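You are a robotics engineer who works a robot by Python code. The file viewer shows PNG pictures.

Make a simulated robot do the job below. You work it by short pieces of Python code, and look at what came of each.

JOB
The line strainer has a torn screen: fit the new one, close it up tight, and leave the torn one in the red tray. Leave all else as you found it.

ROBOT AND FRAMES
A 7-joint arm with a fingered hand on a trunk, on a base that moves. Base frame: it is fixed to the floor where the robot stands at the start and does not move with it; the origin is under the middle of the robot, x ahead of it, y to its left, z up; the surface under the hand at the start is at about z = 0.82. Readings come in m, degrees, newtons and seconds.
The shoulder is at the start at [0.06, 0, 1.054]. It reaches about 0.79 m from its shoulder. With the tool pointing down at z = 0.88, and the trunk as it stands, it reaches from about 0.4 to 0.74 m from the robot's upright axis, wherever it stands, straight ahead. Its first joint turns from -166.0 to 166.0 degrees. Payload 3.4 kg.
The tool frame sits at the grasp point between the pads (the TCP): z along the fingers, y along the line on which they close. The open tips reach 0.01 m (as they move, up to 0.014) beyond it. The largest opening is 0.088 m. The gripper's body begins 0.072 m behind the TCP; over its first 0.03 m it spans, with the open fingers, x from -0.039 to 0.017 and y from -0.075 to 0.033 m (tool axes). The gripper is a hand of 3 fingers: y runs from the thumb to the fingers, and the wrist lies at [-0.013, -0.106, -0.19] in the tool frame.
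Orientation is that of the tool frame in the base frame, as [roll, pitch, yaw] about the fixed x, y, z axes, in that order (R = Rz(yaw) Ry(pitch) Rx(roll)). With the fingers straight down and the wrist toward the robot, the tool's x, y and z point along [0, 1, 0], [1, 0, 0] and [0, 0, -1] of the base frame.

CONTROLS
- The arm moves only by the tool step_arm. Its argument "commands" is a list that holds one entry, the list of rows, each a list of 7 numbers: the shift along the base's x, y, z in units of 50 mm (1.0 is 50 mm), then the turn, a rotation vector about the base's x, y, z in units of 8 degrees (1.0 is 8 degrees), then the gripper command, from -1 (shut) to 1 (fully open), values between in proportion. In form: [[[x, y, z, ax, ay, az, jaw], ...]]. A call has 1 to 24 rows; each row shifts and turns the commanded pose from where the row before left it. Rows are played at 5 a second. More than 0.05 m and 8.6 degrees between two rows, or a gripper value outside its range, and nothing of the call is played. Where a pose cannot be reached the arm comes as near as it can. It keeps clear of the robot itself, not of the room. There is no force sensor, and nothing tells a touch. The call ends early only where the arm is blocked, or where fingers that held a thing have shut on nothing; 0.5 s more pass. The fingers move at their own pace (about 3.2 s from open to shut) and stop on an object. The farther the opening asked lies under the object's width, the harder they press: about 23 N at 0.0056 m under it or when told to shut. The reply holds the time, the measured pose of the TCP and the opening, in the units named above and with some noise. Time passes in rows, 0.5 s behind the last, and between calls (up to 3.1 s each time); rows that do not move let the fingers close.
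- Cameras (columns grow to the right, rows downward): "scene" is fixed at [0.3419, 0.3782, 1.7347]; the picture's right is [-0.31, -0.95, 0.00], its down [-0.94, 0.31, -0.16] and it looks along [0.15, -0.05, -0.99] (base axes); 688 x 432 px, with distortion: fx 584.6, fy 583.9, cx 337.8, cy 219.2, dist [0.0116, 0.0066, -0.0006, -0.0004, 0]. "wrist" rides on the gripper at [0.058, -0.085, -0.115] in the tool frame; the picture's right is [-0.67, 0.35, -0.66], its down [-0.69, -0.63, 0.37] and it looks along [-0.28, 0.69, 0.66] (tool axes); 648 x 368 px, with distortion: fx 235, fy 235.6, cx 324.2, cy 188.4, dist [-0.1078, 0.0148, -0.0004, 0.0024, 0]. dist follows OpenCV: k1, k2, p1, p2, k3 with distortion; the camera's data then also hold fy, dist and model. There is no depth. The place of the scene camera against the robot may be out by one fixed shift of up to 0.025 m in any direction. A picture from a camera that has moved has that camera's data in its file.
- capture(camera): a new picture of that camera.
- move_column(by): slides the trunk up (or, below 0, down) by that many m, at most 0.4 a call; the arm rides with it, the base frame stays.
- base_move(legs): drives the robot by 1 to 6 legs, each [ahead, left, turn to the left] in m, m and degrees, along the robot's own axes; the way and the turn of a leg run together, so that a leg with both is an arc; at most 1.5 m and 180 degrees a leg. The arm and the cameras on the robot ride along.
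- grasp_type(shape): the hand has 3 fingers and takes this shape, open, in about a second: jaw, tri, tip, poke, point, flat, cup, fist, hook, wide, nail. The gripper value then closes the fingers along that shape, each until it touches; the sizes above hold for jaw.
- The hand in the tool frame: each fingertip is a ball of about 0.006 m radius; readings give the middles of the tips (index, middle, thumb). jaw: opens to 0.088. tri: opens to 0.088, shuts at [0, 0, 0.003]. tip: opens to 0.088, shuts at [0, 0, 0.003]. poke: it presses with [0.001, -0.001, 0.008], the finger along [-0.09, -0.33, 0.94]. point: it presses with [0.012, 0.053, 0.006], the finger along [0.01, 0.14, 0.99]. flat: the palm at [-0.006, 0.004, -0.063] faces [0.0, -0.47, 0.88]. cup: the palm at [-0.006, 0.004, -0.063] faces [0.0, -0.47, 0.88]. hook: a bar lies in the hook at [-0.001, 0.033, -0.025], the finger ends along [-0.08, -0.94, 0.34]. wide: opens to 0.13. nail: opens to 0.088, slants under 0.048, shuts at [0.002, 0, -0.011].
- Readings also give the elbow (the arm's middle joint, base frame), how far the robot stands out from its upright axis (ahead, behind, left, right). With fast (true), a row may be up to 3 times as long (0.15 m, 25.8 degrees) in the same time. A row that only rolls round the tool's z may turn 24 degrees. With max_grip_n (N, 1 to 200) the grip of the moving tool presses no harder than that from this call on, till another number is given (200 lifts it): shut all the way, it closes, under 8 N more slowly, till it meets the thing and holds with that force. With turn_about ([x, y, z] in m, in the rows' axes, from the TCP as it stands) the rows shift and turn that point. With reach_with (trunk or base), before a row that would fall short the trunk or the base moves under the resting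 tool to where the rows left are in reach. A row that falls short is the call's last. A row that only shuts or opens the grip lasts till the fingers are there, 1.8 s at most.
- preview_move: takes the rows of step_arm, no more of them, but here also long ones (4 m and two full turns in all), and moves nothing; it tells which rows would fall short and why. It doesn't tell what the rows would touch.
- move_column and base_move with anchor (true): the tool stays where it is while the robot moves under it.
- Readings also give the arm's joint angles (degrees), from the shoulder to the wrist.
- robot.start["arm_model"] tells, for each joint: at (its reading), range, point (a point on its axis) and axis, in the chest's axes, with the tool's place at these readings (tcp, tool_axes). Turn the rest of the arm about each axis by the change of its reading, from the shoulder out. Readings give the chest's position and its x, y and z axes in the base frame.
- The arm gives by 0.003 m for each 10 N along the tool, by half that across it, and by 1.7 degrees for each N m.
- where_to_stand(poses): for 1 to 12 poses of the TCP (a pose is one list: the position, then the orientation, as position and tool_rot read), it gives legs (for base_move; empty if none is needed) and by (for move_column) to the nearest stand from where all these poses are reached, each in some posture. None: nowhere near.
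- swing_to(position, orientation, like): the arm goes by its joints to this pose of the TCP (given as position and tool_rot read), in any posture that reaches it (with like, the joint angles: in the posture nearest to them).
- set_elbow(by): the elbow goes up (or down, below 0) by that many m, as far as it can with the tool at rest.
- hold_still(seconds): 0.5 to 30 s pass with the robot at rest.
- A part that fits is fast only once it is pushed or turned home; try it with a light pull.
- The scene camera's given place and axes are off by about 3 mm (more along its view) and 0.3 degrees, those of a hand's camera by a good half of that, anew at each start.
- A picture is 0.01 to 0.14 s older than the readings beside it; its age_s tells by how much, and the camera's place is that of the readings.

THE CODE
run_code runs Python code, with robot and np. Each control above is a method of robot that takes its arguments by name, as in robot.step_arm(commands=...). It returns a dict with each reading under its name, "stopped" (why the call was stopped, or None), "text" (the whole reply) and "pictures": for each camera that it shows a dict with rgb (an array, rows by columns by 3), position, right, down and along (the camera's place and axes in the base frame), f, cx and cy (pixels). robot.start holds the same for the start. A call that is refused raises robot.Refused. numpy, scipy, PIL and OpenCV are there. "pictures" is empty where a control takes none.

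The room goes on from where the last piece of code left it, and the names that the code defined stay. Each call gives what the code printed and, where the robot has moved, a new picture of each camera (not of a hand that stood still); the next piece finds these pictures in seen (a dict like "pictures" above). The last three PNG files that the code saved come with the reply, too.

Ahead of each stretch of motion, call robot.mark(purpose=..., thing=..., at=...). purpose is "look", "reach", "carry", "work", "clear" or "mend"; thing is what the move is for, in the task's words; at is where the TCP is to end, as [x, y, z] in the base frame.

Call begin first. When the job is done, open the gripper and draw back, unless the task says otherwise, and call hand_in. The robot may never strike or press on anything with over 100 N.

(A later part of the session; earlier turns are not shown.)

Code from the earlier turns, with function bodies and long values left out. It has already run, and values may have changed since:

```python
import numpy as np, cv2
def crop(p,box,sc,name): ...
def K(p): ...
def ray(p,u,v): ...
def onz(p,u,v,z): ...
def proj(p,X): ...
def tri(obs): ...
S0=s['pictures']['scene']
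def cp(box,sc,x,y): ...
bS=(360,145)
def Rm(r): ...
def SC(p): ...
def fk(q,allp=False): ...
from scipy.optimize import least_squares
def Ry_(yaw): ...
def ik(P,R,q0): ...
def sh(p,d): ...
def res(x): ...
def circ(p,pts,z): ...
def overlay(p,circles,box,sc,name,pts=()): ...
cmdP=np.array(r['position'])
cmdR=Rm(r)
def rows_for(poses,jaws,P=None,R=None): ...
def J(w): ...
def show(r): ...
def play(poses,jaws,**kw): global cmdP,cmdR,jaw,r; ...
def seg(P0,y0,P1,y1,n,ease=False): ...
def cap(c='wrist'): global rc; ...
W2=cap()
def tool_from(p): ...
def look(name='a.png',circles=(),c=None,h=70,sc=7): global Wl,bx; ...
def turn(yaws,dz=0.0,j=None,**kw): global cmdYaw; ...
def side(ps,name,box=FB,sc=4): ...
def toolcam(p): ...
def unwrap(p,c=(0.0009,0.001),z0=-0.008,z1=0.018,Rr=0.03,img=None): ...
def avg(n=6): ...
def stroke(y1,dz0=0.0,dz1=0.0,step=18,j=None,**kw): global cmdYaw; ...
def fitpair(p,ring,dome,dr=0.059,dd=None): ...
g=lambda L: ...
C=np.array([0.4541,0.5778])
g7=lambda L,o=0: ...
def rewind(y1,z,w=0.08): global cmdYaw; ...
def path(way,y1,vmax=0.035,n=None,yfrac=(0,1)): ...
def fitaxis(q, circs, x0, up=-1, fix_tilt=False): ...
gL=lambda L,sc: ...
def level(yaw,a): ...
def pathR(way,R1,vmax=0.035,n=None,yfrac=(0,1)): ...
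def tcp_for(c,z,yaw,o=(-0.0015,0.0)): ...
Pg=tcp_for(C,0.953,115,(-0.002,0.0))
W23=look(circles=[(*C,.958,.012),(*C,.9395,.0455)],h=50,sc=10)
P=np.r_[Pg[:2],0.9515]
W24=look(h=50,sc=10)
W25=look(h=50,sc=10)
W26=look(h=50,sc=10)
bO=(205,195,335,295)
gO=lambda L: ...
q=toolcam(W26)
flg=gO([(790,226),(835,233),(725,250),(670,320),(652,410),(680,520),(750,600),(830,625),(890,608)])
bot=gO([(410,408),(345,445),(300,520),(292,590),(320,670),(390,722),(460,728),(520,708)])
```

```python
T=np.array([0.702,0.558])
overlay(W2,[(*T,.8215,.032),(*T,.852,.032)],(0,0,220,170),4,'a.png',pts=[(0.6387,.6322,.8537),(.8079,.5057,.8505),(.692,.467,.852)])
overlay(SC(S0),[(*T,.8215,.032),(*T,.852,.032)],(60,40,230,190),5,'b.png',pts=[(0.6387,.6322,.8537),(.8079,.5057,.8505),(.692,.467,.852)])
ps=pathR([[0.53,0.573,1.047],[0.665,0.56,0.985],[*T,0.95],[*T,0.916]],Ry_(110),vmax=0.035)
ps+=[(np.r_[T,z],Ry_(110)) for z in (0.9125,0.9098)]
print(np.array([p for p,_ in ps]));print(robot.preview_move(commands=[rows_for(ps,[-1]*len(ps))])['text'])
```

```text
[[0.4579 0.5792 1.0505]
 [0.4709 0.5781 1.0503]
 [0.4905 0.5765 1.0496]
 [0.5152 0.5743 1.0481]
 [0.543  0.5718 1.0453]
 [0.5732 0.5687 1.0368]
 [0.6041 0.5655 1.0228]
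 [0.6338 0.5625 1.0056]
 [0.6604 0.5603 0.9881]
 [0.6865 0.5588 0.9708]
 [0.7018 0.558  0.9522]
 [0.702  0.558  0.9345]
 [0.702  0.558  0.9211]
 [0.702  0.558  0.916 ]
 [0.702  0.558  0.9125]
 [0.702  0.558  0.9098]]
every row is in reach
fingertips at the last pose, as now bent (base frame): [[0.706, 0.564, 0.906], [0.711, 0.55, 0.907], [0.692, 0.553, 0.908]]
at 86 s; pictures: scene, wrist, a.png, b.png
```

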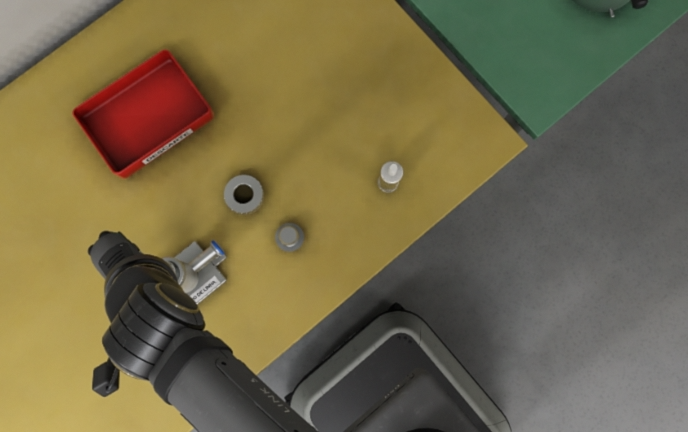

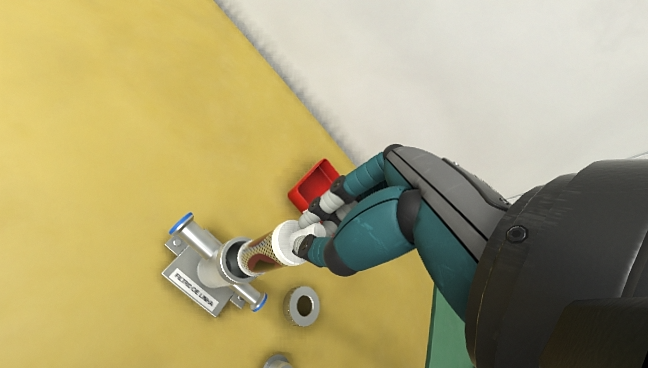

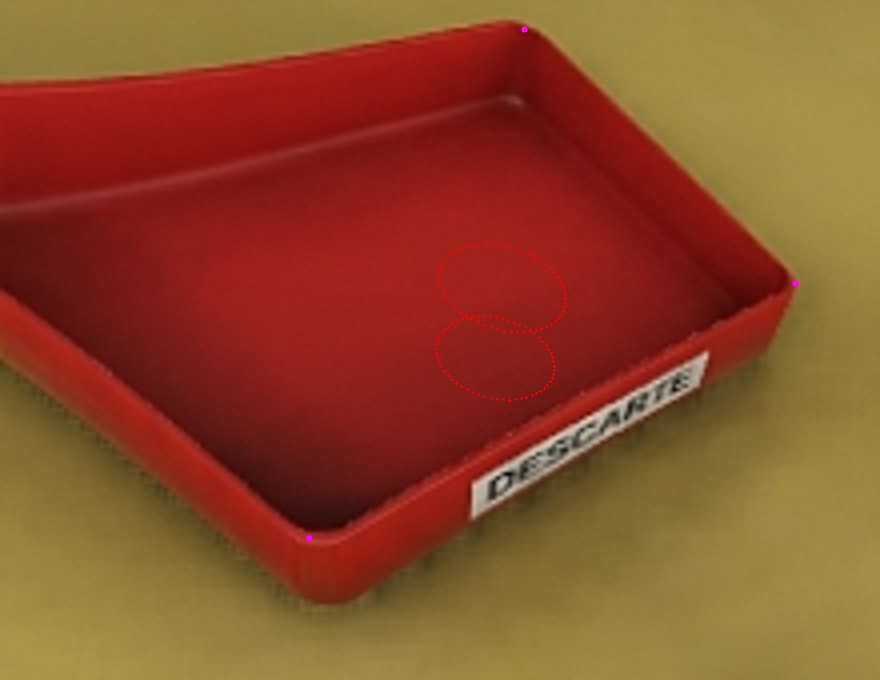

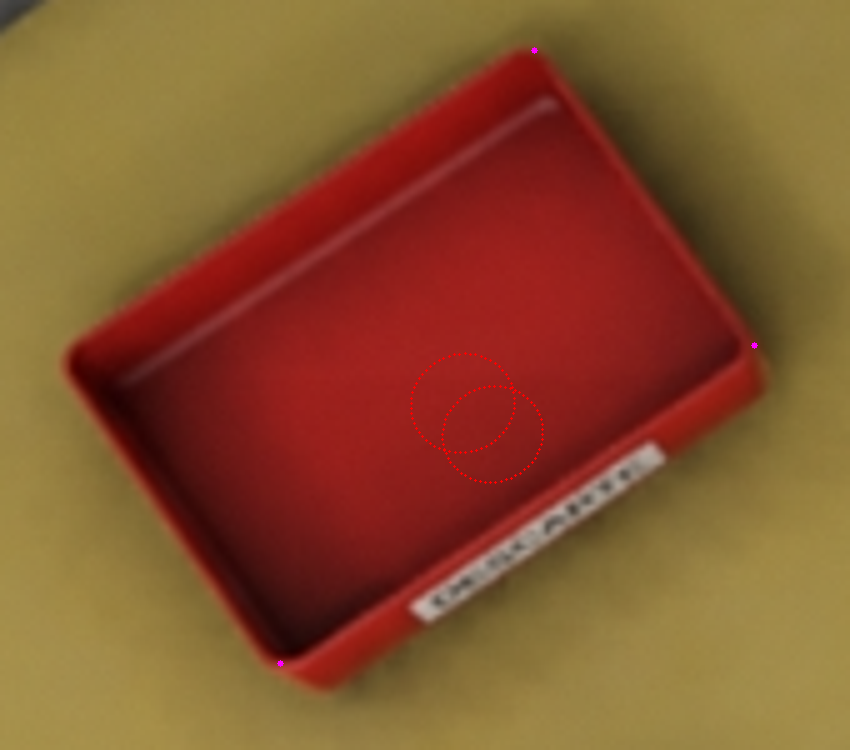

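```python
robot.mark(purpose='carry',thing='torn screen',at=[*map(float,T),0.9098])
play(ps,[-1.0]*len(ps));cmdYaw=110
W27=look();side([W26,W27],'a.png',box=bO,sc=6)
S8=cap('scene');crop(S8,(130,240,210,320),10,'b.png')
```

```text
t 89.3 pos [0.7017, 0.5572, 0.9142] rot [180.0, 0.1, 109.7] open 0.0051 q [11.5, 65.0, 22.9, 39.5, -25.8, 41.4, 7.5] stop None 
   err mm [-0.3 -0.8  4.4] rot err [-0.09 -0.03 -0.3 ] tips [[0.0064, 0.0058, 0.0042], [-0.0087, 0.0062, 0.0014], [0.0, -0.0113, 0.0017]]
now [0.7016 0.5561 0.9134] err [-0.4 -1.9  3.6] [ 0.11  0.04 -0.47]
(243, 162, 383, 302)
at 89 s; pictures: scene, wrist, a.png, b.png
```

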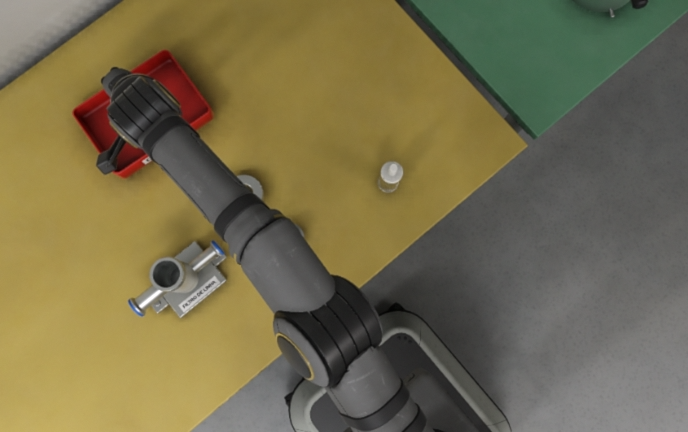

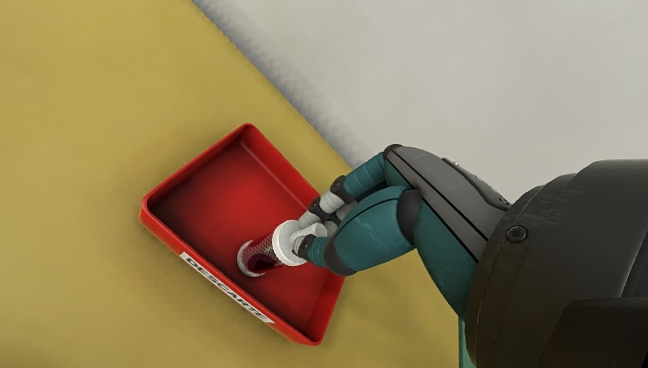

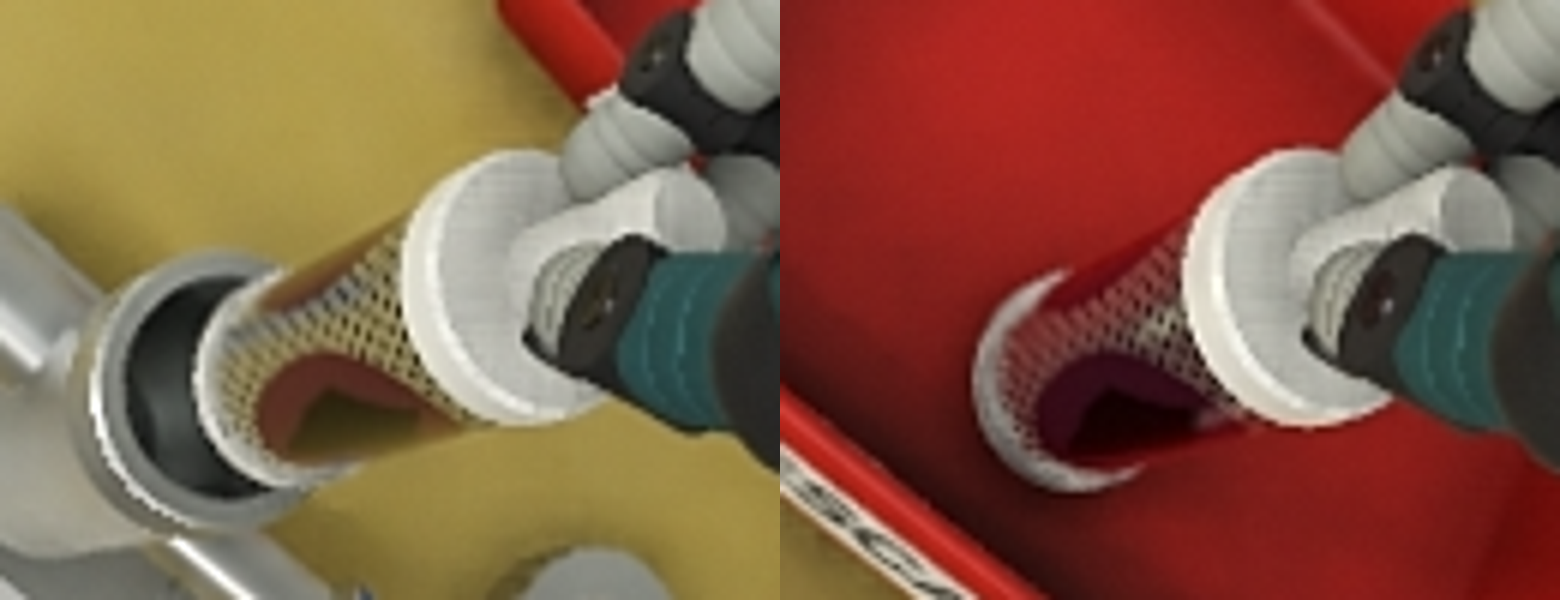

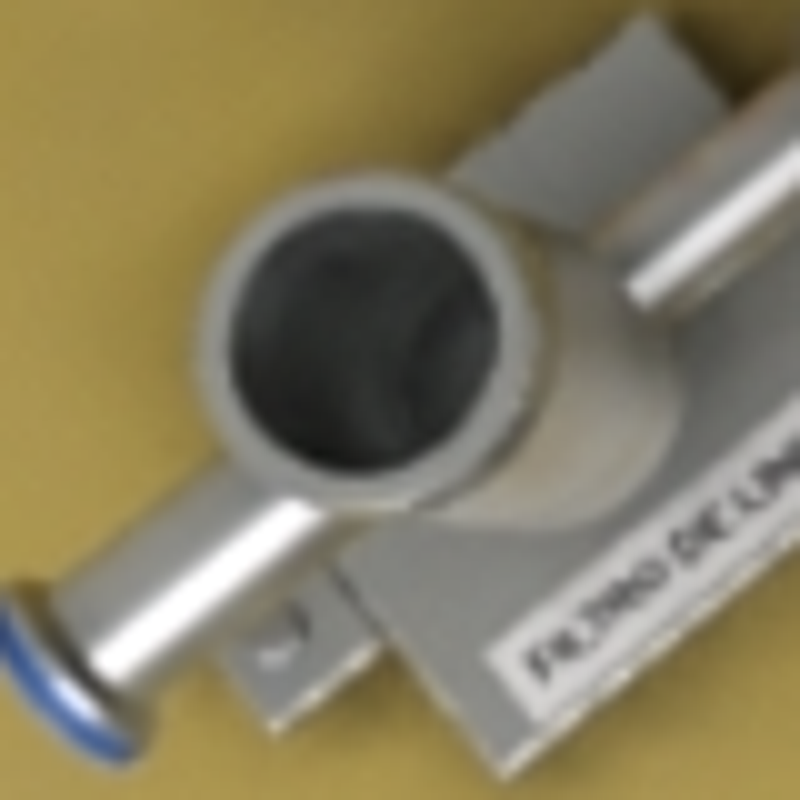

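```python
P=np.r_[T,0.9133]
robot.mark(purpose='clear',thing='torn screen',at=[*map(float,T),0.95])
play([(P,cmdR)]*2,[-1.0,J(.036)])
NEW=np.array([0.5021,0.2371])
Pn_=tcp_for(NEW,0.914,85,(-0.0015,0.0))
robot.mark(purpose='reach',thing='new screen',at=[*map(float,Pn_)])
ps=pathR([[*T,0.945],[0.66,0.50,0.975],[0.53,0.28,0.97],[*Pn_[:2],0.942],Pn_],Ry_(85),vmax=0.04,yfrac=(0.2,.8))
print(np.array([p for p,_ in ps]))
n=len(ps);play(ps,[J(.036)]*n);cmdYaw=85
W28=look(circles=[(*NEW,.914,.011),(*NEW,.887,.0315),(*NEW,.821,.032)],h=70,sc=7)
side([W23,W28],'b.png',box=(225,190,345,290),sc=7)
```

```text
t 91.7 pos [0.7005, 0.5567, 0.9139] rot [-179.8, 0.1, 109.8] open 0.0353 q [11.6, 64.4, 22.8, 40.6, -25.7, 41.2, 7.7] stop None 
   err mm [-1.5 -1.3  0.6] rot err [-0.16  0.15 -0.2 ] tips [[0.0055, 0.0241, 0.0044], [-0.0087, 0.0238, 0.0048], [-0.0002, -0.0245, 0.0015]]
[[0.702  0.558  0.9186]
 [0.702  0.558  0.9329]
 [0.7016 0.5575 0.9482]
 [0.691  0.5432 0.9623]
 [0.6695 0.5138 0.9734]
 [0.6499 0.4844 0.975 ]
 [0.6304 0.4527 0.9748]
 [0.6102 0.4181 0.9745]
 [0.59   0.3825 0.9739]
 [0.5703 0.3476 0.973 ]
 [0.5516 0.3152 0.9718]
 [0.5343 0.2868 0.9704]
 [0.5166 0.2598 0.9639]
 [0.5035 0.2405 0.9482]
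 [0.5022 0.2386 0.9329]
 [0.5022 0.2386 0.9192]
 [0.5022 0.2386 0.914 ]]
t 95.6 pos [0.5014, 0.2355, 0.9124] rot [-179.7, 0.1, 85.4] open 0.0353 q [66.0, 14.5, 28.6, 122.4, 8.4, 9.2, -21.9] stop None 
   err mm [-0.8 -3.1 -1.6] rot err [-0.07  0.31  0.4 ] tips [[0.0055, 0.0241, 0.0044], [-0.0087, 0.0238, 0.0048], [-0.0002, -0.0245, 0.0015]]
now [0.5016 0.2362 0.9142] err [-0.6 -2.4  0.2] [-0.04  0.29  0.13]
(243, 162, 383, 302)
at 96 s; pictures: scene, wrist, a.png, b.png
```

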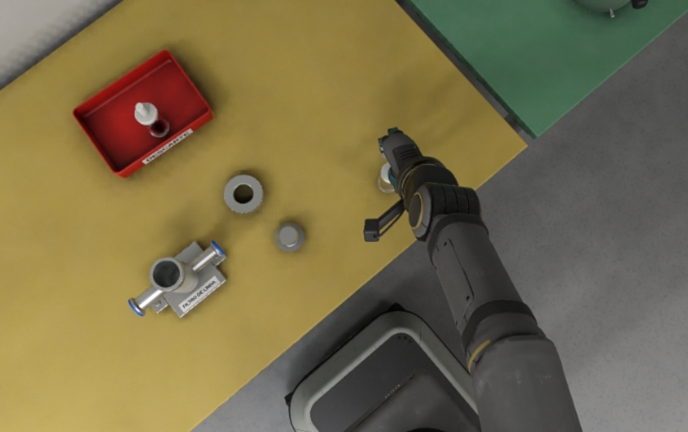

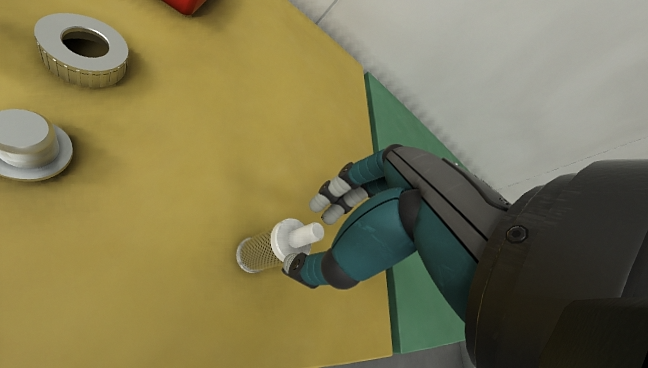

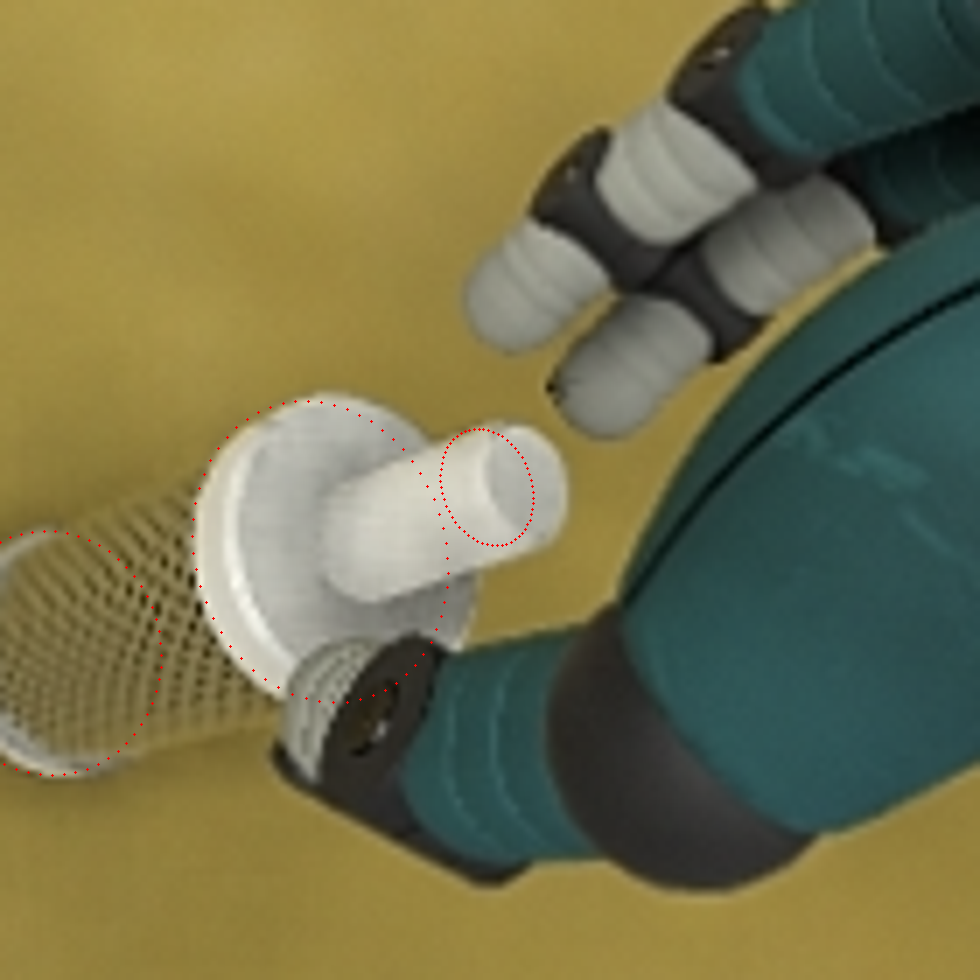

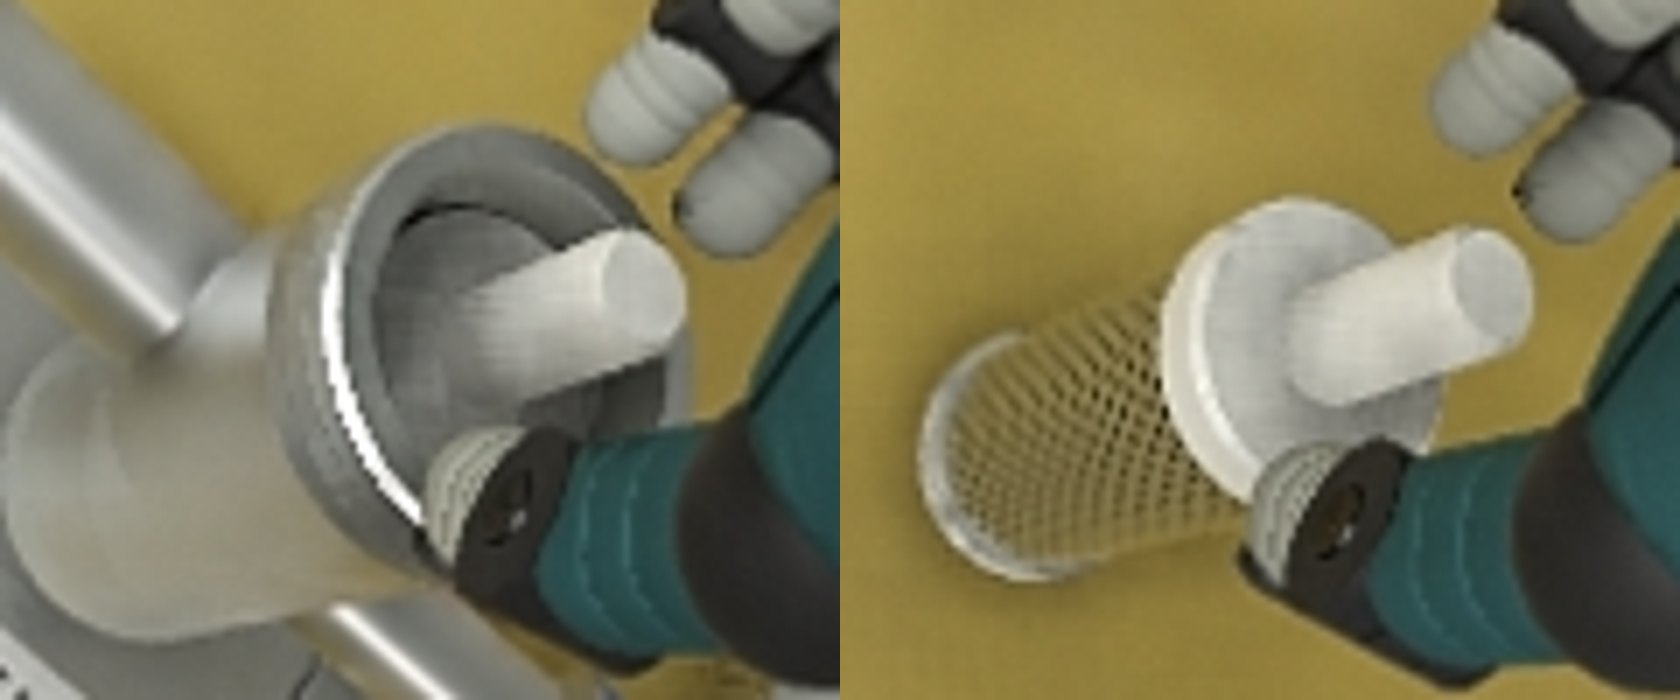

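```python
q=toolcam(W28)
g8=lambda L:[cp((225,190),7,u[0]-840,u[1]) for u in L]
fl8=g8([(1300,198),(1355,213),(1395,248),(1245,220),(1208,280),(1203,340),(1225,420),(1255,465),(1443,390),(1430,445)])
bt8=g8([(1015,331),(965,355),(928,410),(920,470),(945,535),(1000,577),(1050,582),(1100,565)])
for z in(.021,.024,.027):print(z,circ(q,fl8,z))
for z in(.088,.091,.094,.097):print(z,circ(q,bt8,z))
for z in(-.005,-.003,-.001):print(onz(q,*g8([(1492,290)])[0],z))
print(tri([(W28,*g8([(1492,290)])[0]),(SC(S0),*cp(bS,12,403,268))]))
```

```text
0.021 [0.0004 0.0001 0.0301 0.0003]
0.024 [-0.0008  0.002   0.0308  0.0003]
0.027 [-0.0021  0.0039  0.0315  0.0003]
0.088 [0.0002 0.0005 0.0327 0.0001]
0.091 [-0.0007  0.0018  0.0331  0.0001]
0.094 [-0.0015  0.0031  0.0336  0.0001]
0.097 [-0.0024  0.0043  0.0341  0.0001]
[ 0.0002 -0.0005 -0.005 ]
[-0.0009  0.001  -0.003 ]
[-0.0019  0.0026 -0.001 ]
(array([0.5004, 0.2381, 0.921 ]), [0.0008, 0.0008])
at 96 s; pictures: none, as the robot has not moved
```

```python
P=cmdP+cmdR@np.array([0.0006,0.0012,0.0018])
robot.mark(purpose='reach',thing='new screen',at=[*map(float,P)])
play([(P,cmdR)]*2,[J(.03),-1.0],max_grip_n=10)
W29=look();side([W26,W29],'a.png',box=bO,sc=7)
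```

```text
t 98.6 pos [0.5026, 0.237, 0.9109] rot [-179.7, 0.2, 85.4] open 0.0024 q [64.4, 14.9, 27.4, 122.1, 7.7, 8.8, -21.0] stop None 
   err mm [-0.9 -2.1 -1.3] rot err [-0.17  0.32  0.4 ] tips [[0.0065, 0.0007, 0.003], [-0.009, 0.0066, 0.0042], [-0.0005, -0.0098, 0.0019]]
now [0.5023 0.2379 0.9115] err [-1.1 -1.2 -0.7] [0.01 0.29 0.18]
(243, 162, 383, 302)
at 99 s; pictures: scene, wrist, a.png
```

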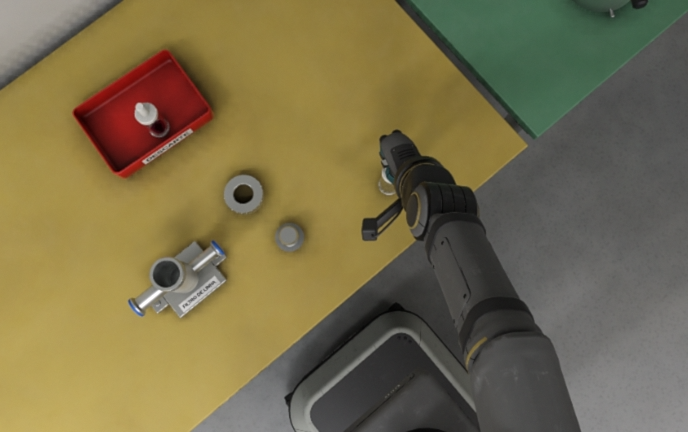

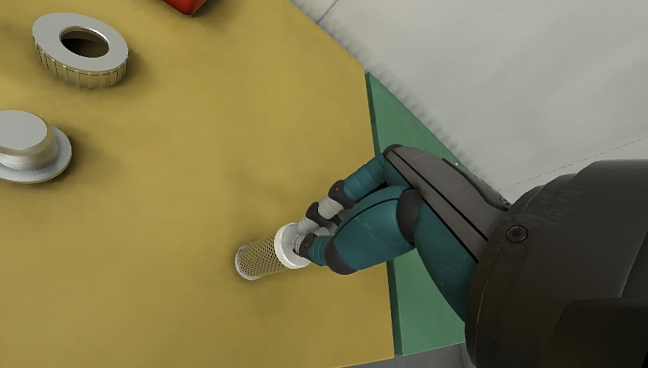

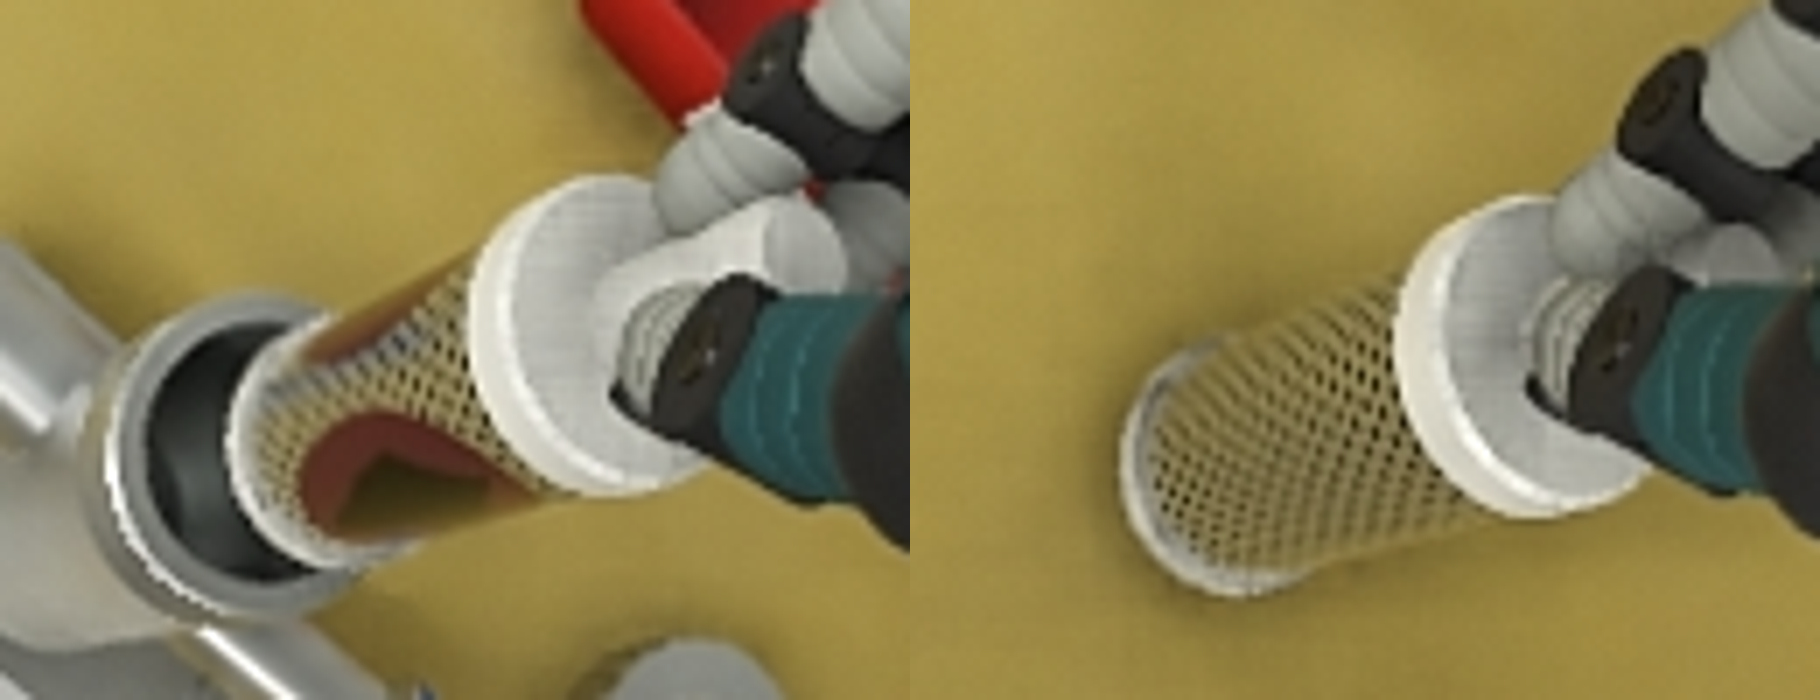

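```python
robot.mark(purpose='carry',thing='new screen',at=[*map(float,C),1.04])
Pick=cmdP.copy()
W29b=cap()
play([(Pick+[0,0,d],cmdR) for d in(0.003,0.007)],[-1.0]*2)
W30=look();side([W29,W29b,W30],'a.png',box=(225,205,335,290),sc=6)
```

```text
t 99.5 pos [0.5033, 0.2365, 0.9195] rot [-179.7, 0.1, 85.3] open 0.0019 q [65.1, 13.9, 28.0, 121.8, 8.3, 10.1, -21.2] stop None 
   err mm [-0.2 -2.6  0.3] rot err [-0.07  0.31  0.3 ] tips [[0.0053, -0.0003, 0.0032], [-0.009, 0.0066, 0.0042], [-0.0005, -0.0098, 0.0019]]
now [0.502  0.2382 0.9178] err [-1.5 -0.9 -1.4] [-0.    0.35  0.18]
(243, 162, 383, 302)
at 100 s; pictures: scene, wrist, a.png
```

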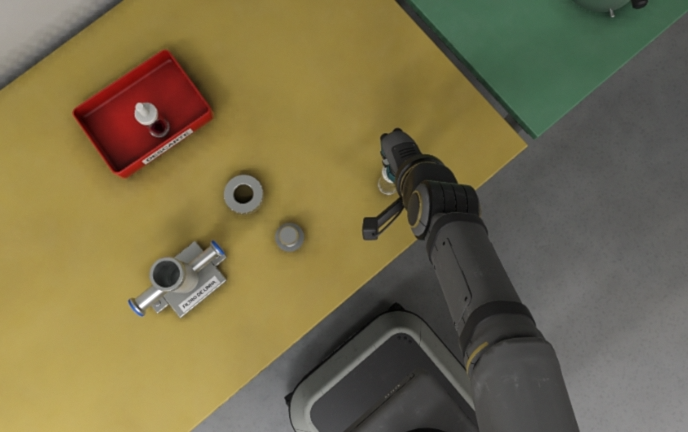

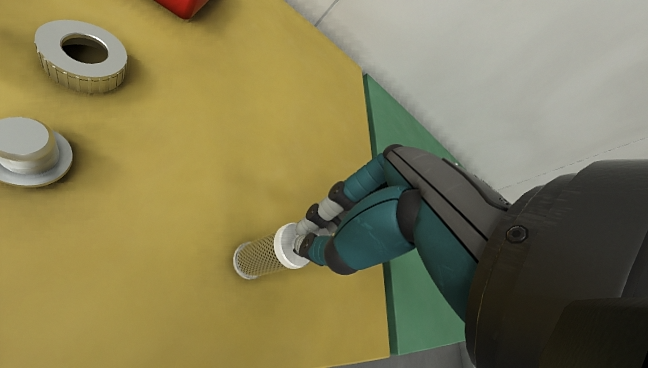

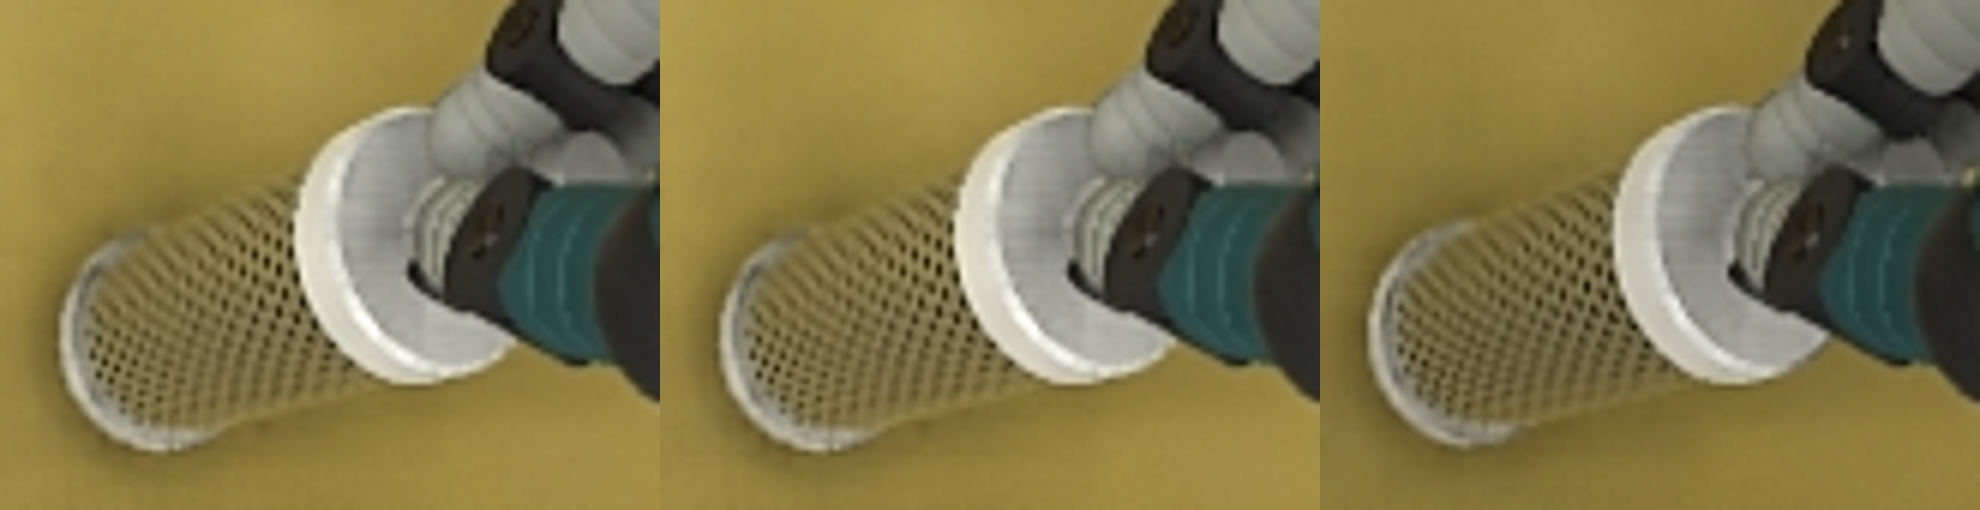

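```python
r=robot.hold_still(seconds=2.0);show(r)
W31=look();side([W30,W31],'a.png',box=bO,sc=7)
crop(W31,bO,9,'b.png')
```

```text
t 101.5 pos [0.5033, 0.2365, 0.9196] rot [-179.7, 0.1, 85.4] open 0.0008 q [65.1, 13.9, 28.0, 121.8, 8.3, 10.1, -21.2] stop None 
   err mm [-0.2 -2.6  0.4] rot err [-0.07  0.31  0.4 ] tips [[0.0053, -0.0003, 0.0032], [-0.0084, 0.0082, 0.0047], [-0.0005, -0.0098, 0.0019]]
now [0.502  0.2381 0.9178] err [-1.5 -1.  -1.4] [-0.    0.35  0.19]
(243, 162, 383, 302)
at 102 s; pictures: scene, wrist, a.png, b.png
```

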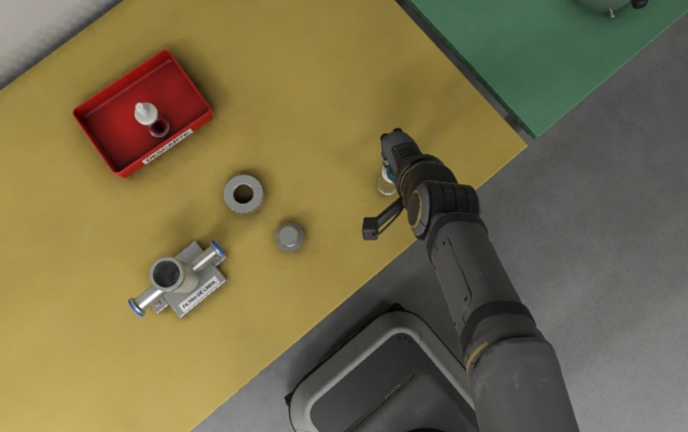

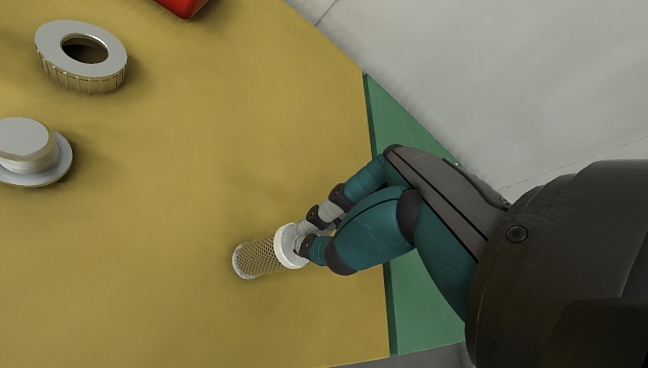

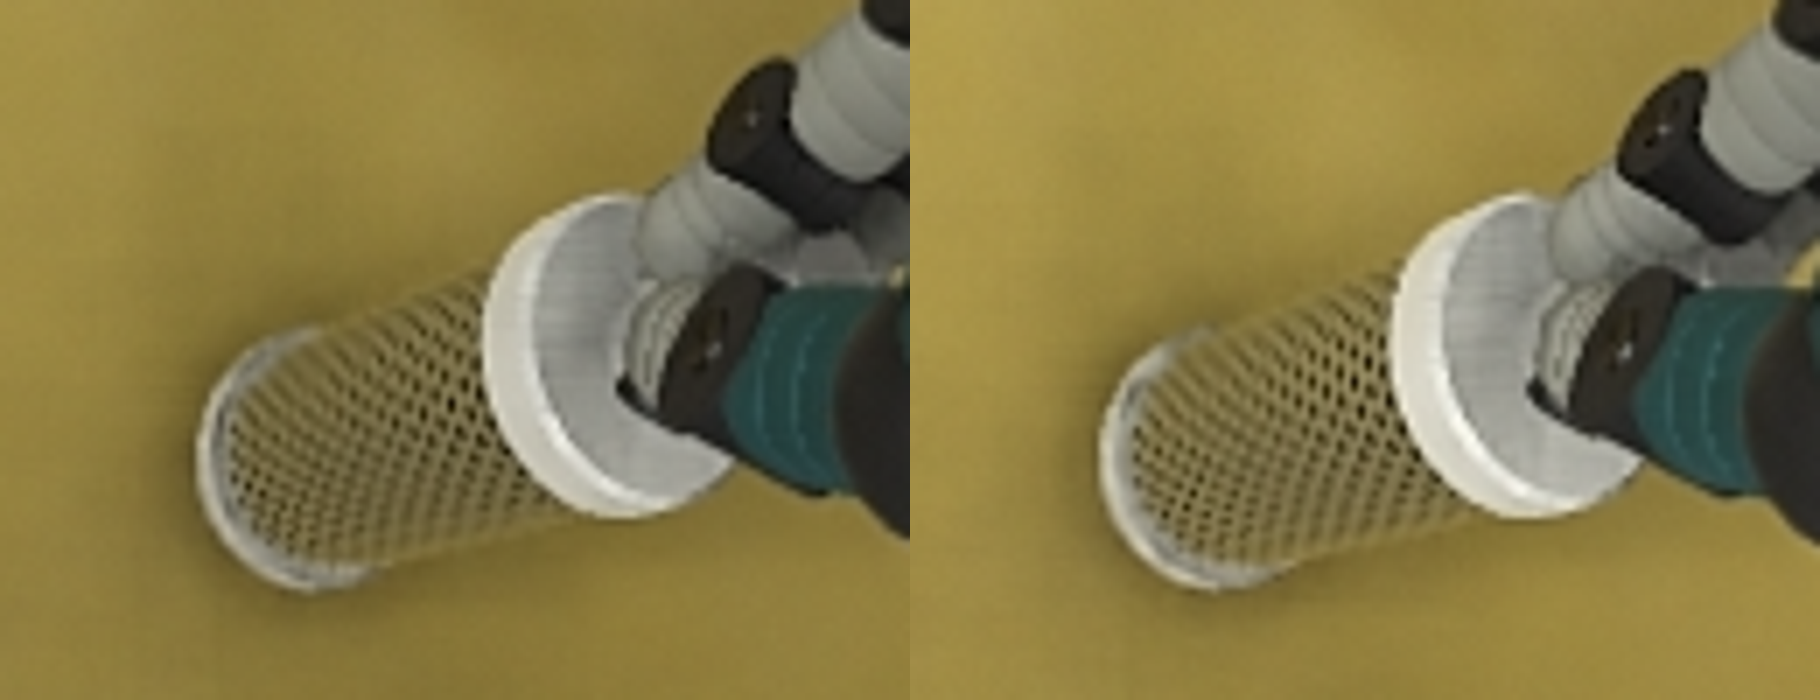

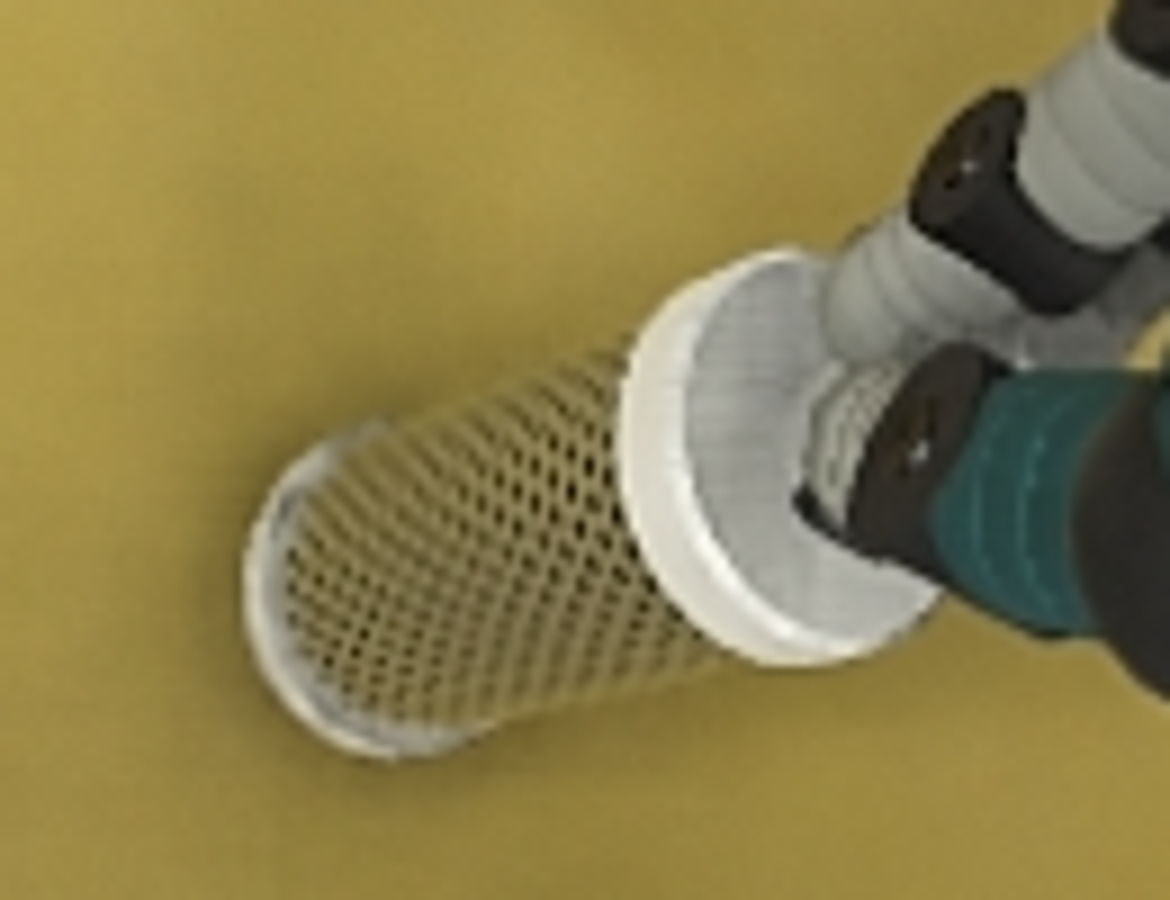

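```python
robot.mark(purpose='mend',thing='new screen',at=[*map(float,Pick)])
play([(Pick+[0,0,d],cmdR) for d in(0.003,0.001,0.001,0.001)],[-1.0,-1.0,-1.0,J(.028)])
W32=look();side([W28,W32],'a.png',box=bO,sc=7)
crop(W32,bO,9,'b.png')
```

```text
t 103.5 pos [0.5032, 0.2361, 0.9127] rot [-179.7, 0.1, 85.4] open 0.0278 q [64.7, 14.8, 27.6, 122.0, 7.9, 9.1, -21.2] stop None 
   err mm [-0.3 -3.  -0.5] rot err [-0.07  0.31  0.4 ] tips [[0.0046, 0.0197, 0.0037], [-0.0083, 0.02, 0.0034], [0.0002, -0.0205, 0.0017]]
now [0.5035 0.2374 0.9132] err [ 0.  -1.7 -0. ] [-0.08  0.32  0.12]
(243, 162, 383, 302)
at 104 s; pictures: scene, wrist, a.png, b.png
```

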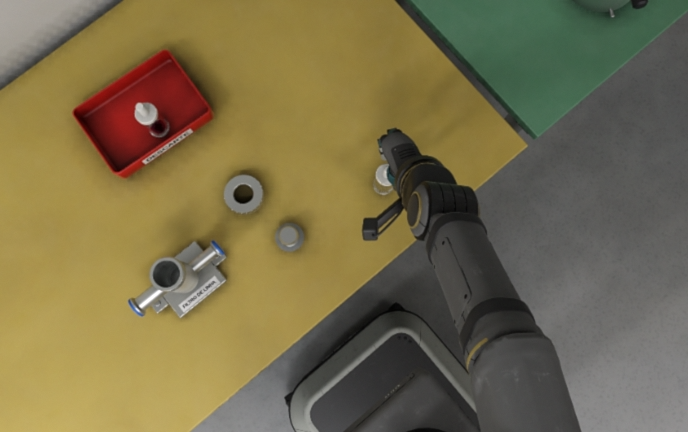

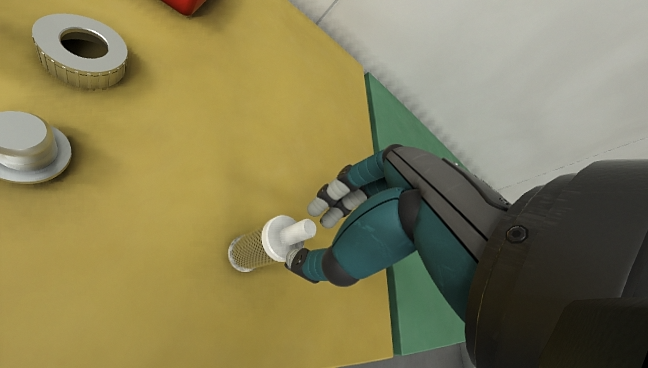

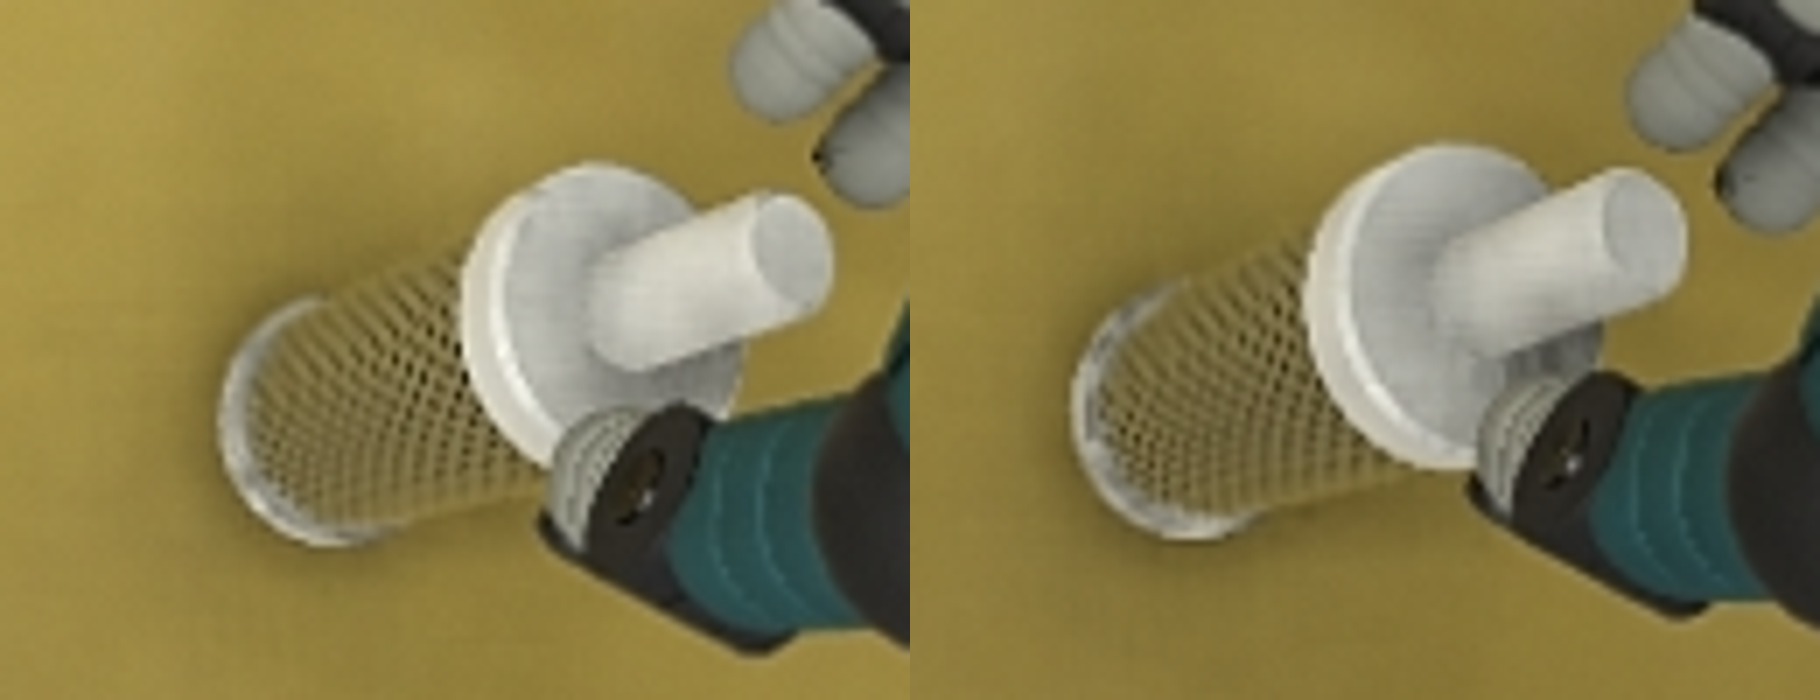

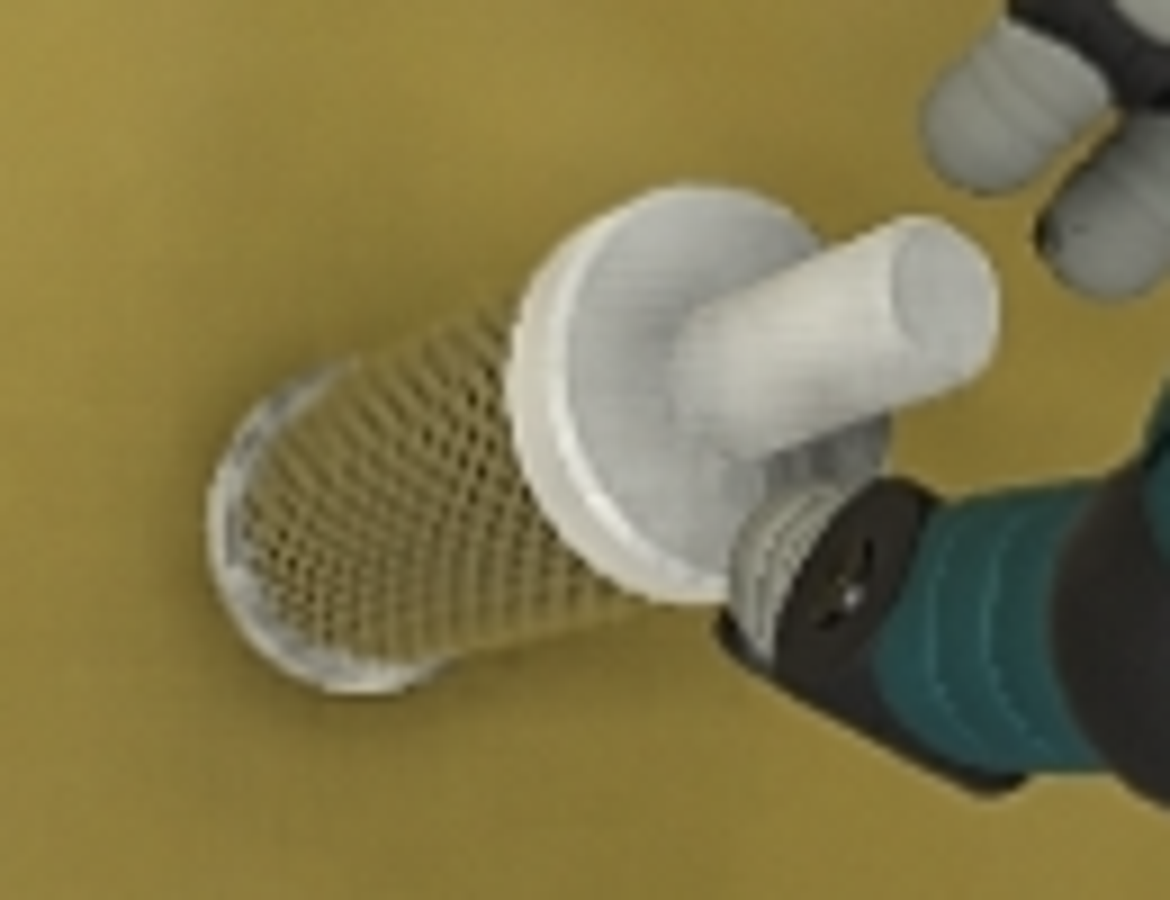

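```python
q=toolcam(W32)
def fitscreen(top,fl,bt,fix=True,L=0.0955,db=0.033):
    def ax(x):
        a=np.array([0,0,-1.]) if fix else np.array([x[3],x[4],-1.]);return a/np.linalg.norm(a)
    def f(x):
        a=ax(x);out=[]
        if top is not None: out+=list((proj(q,x[:3])[0]-top)*1.2)
        for px,h,d in((fl,-.027,.0311),(bt,-L,db)):
            c=x[:3]+a*h
            for u in px:
                o,dv=ray(q,*u);X=o+dv*((c-o)@a)/(dv@a);out.append((np.linalg.norm(X-c)-d/2)*1000)
        return np.array(out)
    o=least_squares(f,[0,0,-.005,0,0]);a=ax(o.x);return o.x[:3],a,o.x[:3]-a*L,round(np.std(o.fun),2)
t32=gO([(945,298)])[0];f32=gO([(700,184),(770,202),(820,245),(630,212),(577,280),(565,360),(595,470),(660,555),(715,577),(890,430),(883,472)])
b32=gO([(340,364),(270,398),(220,460),(207,530),(235,615),(310,682),(380,694),(440,670)])
for fix in(True,False):
    print('old',fitscreen(gO([(1035,325)])[0],flg,bot,fix))
    print('W28',fitscreen(g8([(1492,290)])[0],fl8,bt8,fix))
    print('W32',fitscreen(t32,f32,b32,fix))
crop(W27,bO,9,'a.png')
```

```text
old (array([-0.0021,  0.0004, -0.0046]), array([ 0.,  0., -1.]), array([-0.0021,  0.0004,  0.0909]), np.float64(0.68))
W28 (array([-0.0014,  0.0026, -0.0017]), array([ 0.,  0., -1.]), array([-0.0014,  0.0026,  0.0938]), np.float64(0.37))
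W32 (array([ 0.0055, -0.0011, -0.0029]), array([ 0.,  0., -1.]), array([ 0.0055, -0.0011,  0.0926]), np.float64(0.36))
old (array([-0.0008, -0.0002, -0.0059]), array([ 0.0207,  0.0014, -0.9998]), array([-0.0027, -0.0004,  0.0896]), np.float64(0.35))
W28 (array([-0.0015,  0.0022, -0.002 ]), array([-0.0029, -0.0045, -1.    ]), array([-0.0012,  0.0027,  0.0935]), np.float64(0.33))
W32 (array([ 0.0048, -0.0004, -0.0019]), array([-0.0099,  0.004 , -0.9999]), array([ 0.0057, -0.0008,  0.0936]), np.float64(0.27))
at 104 s; pictures: a.png
```

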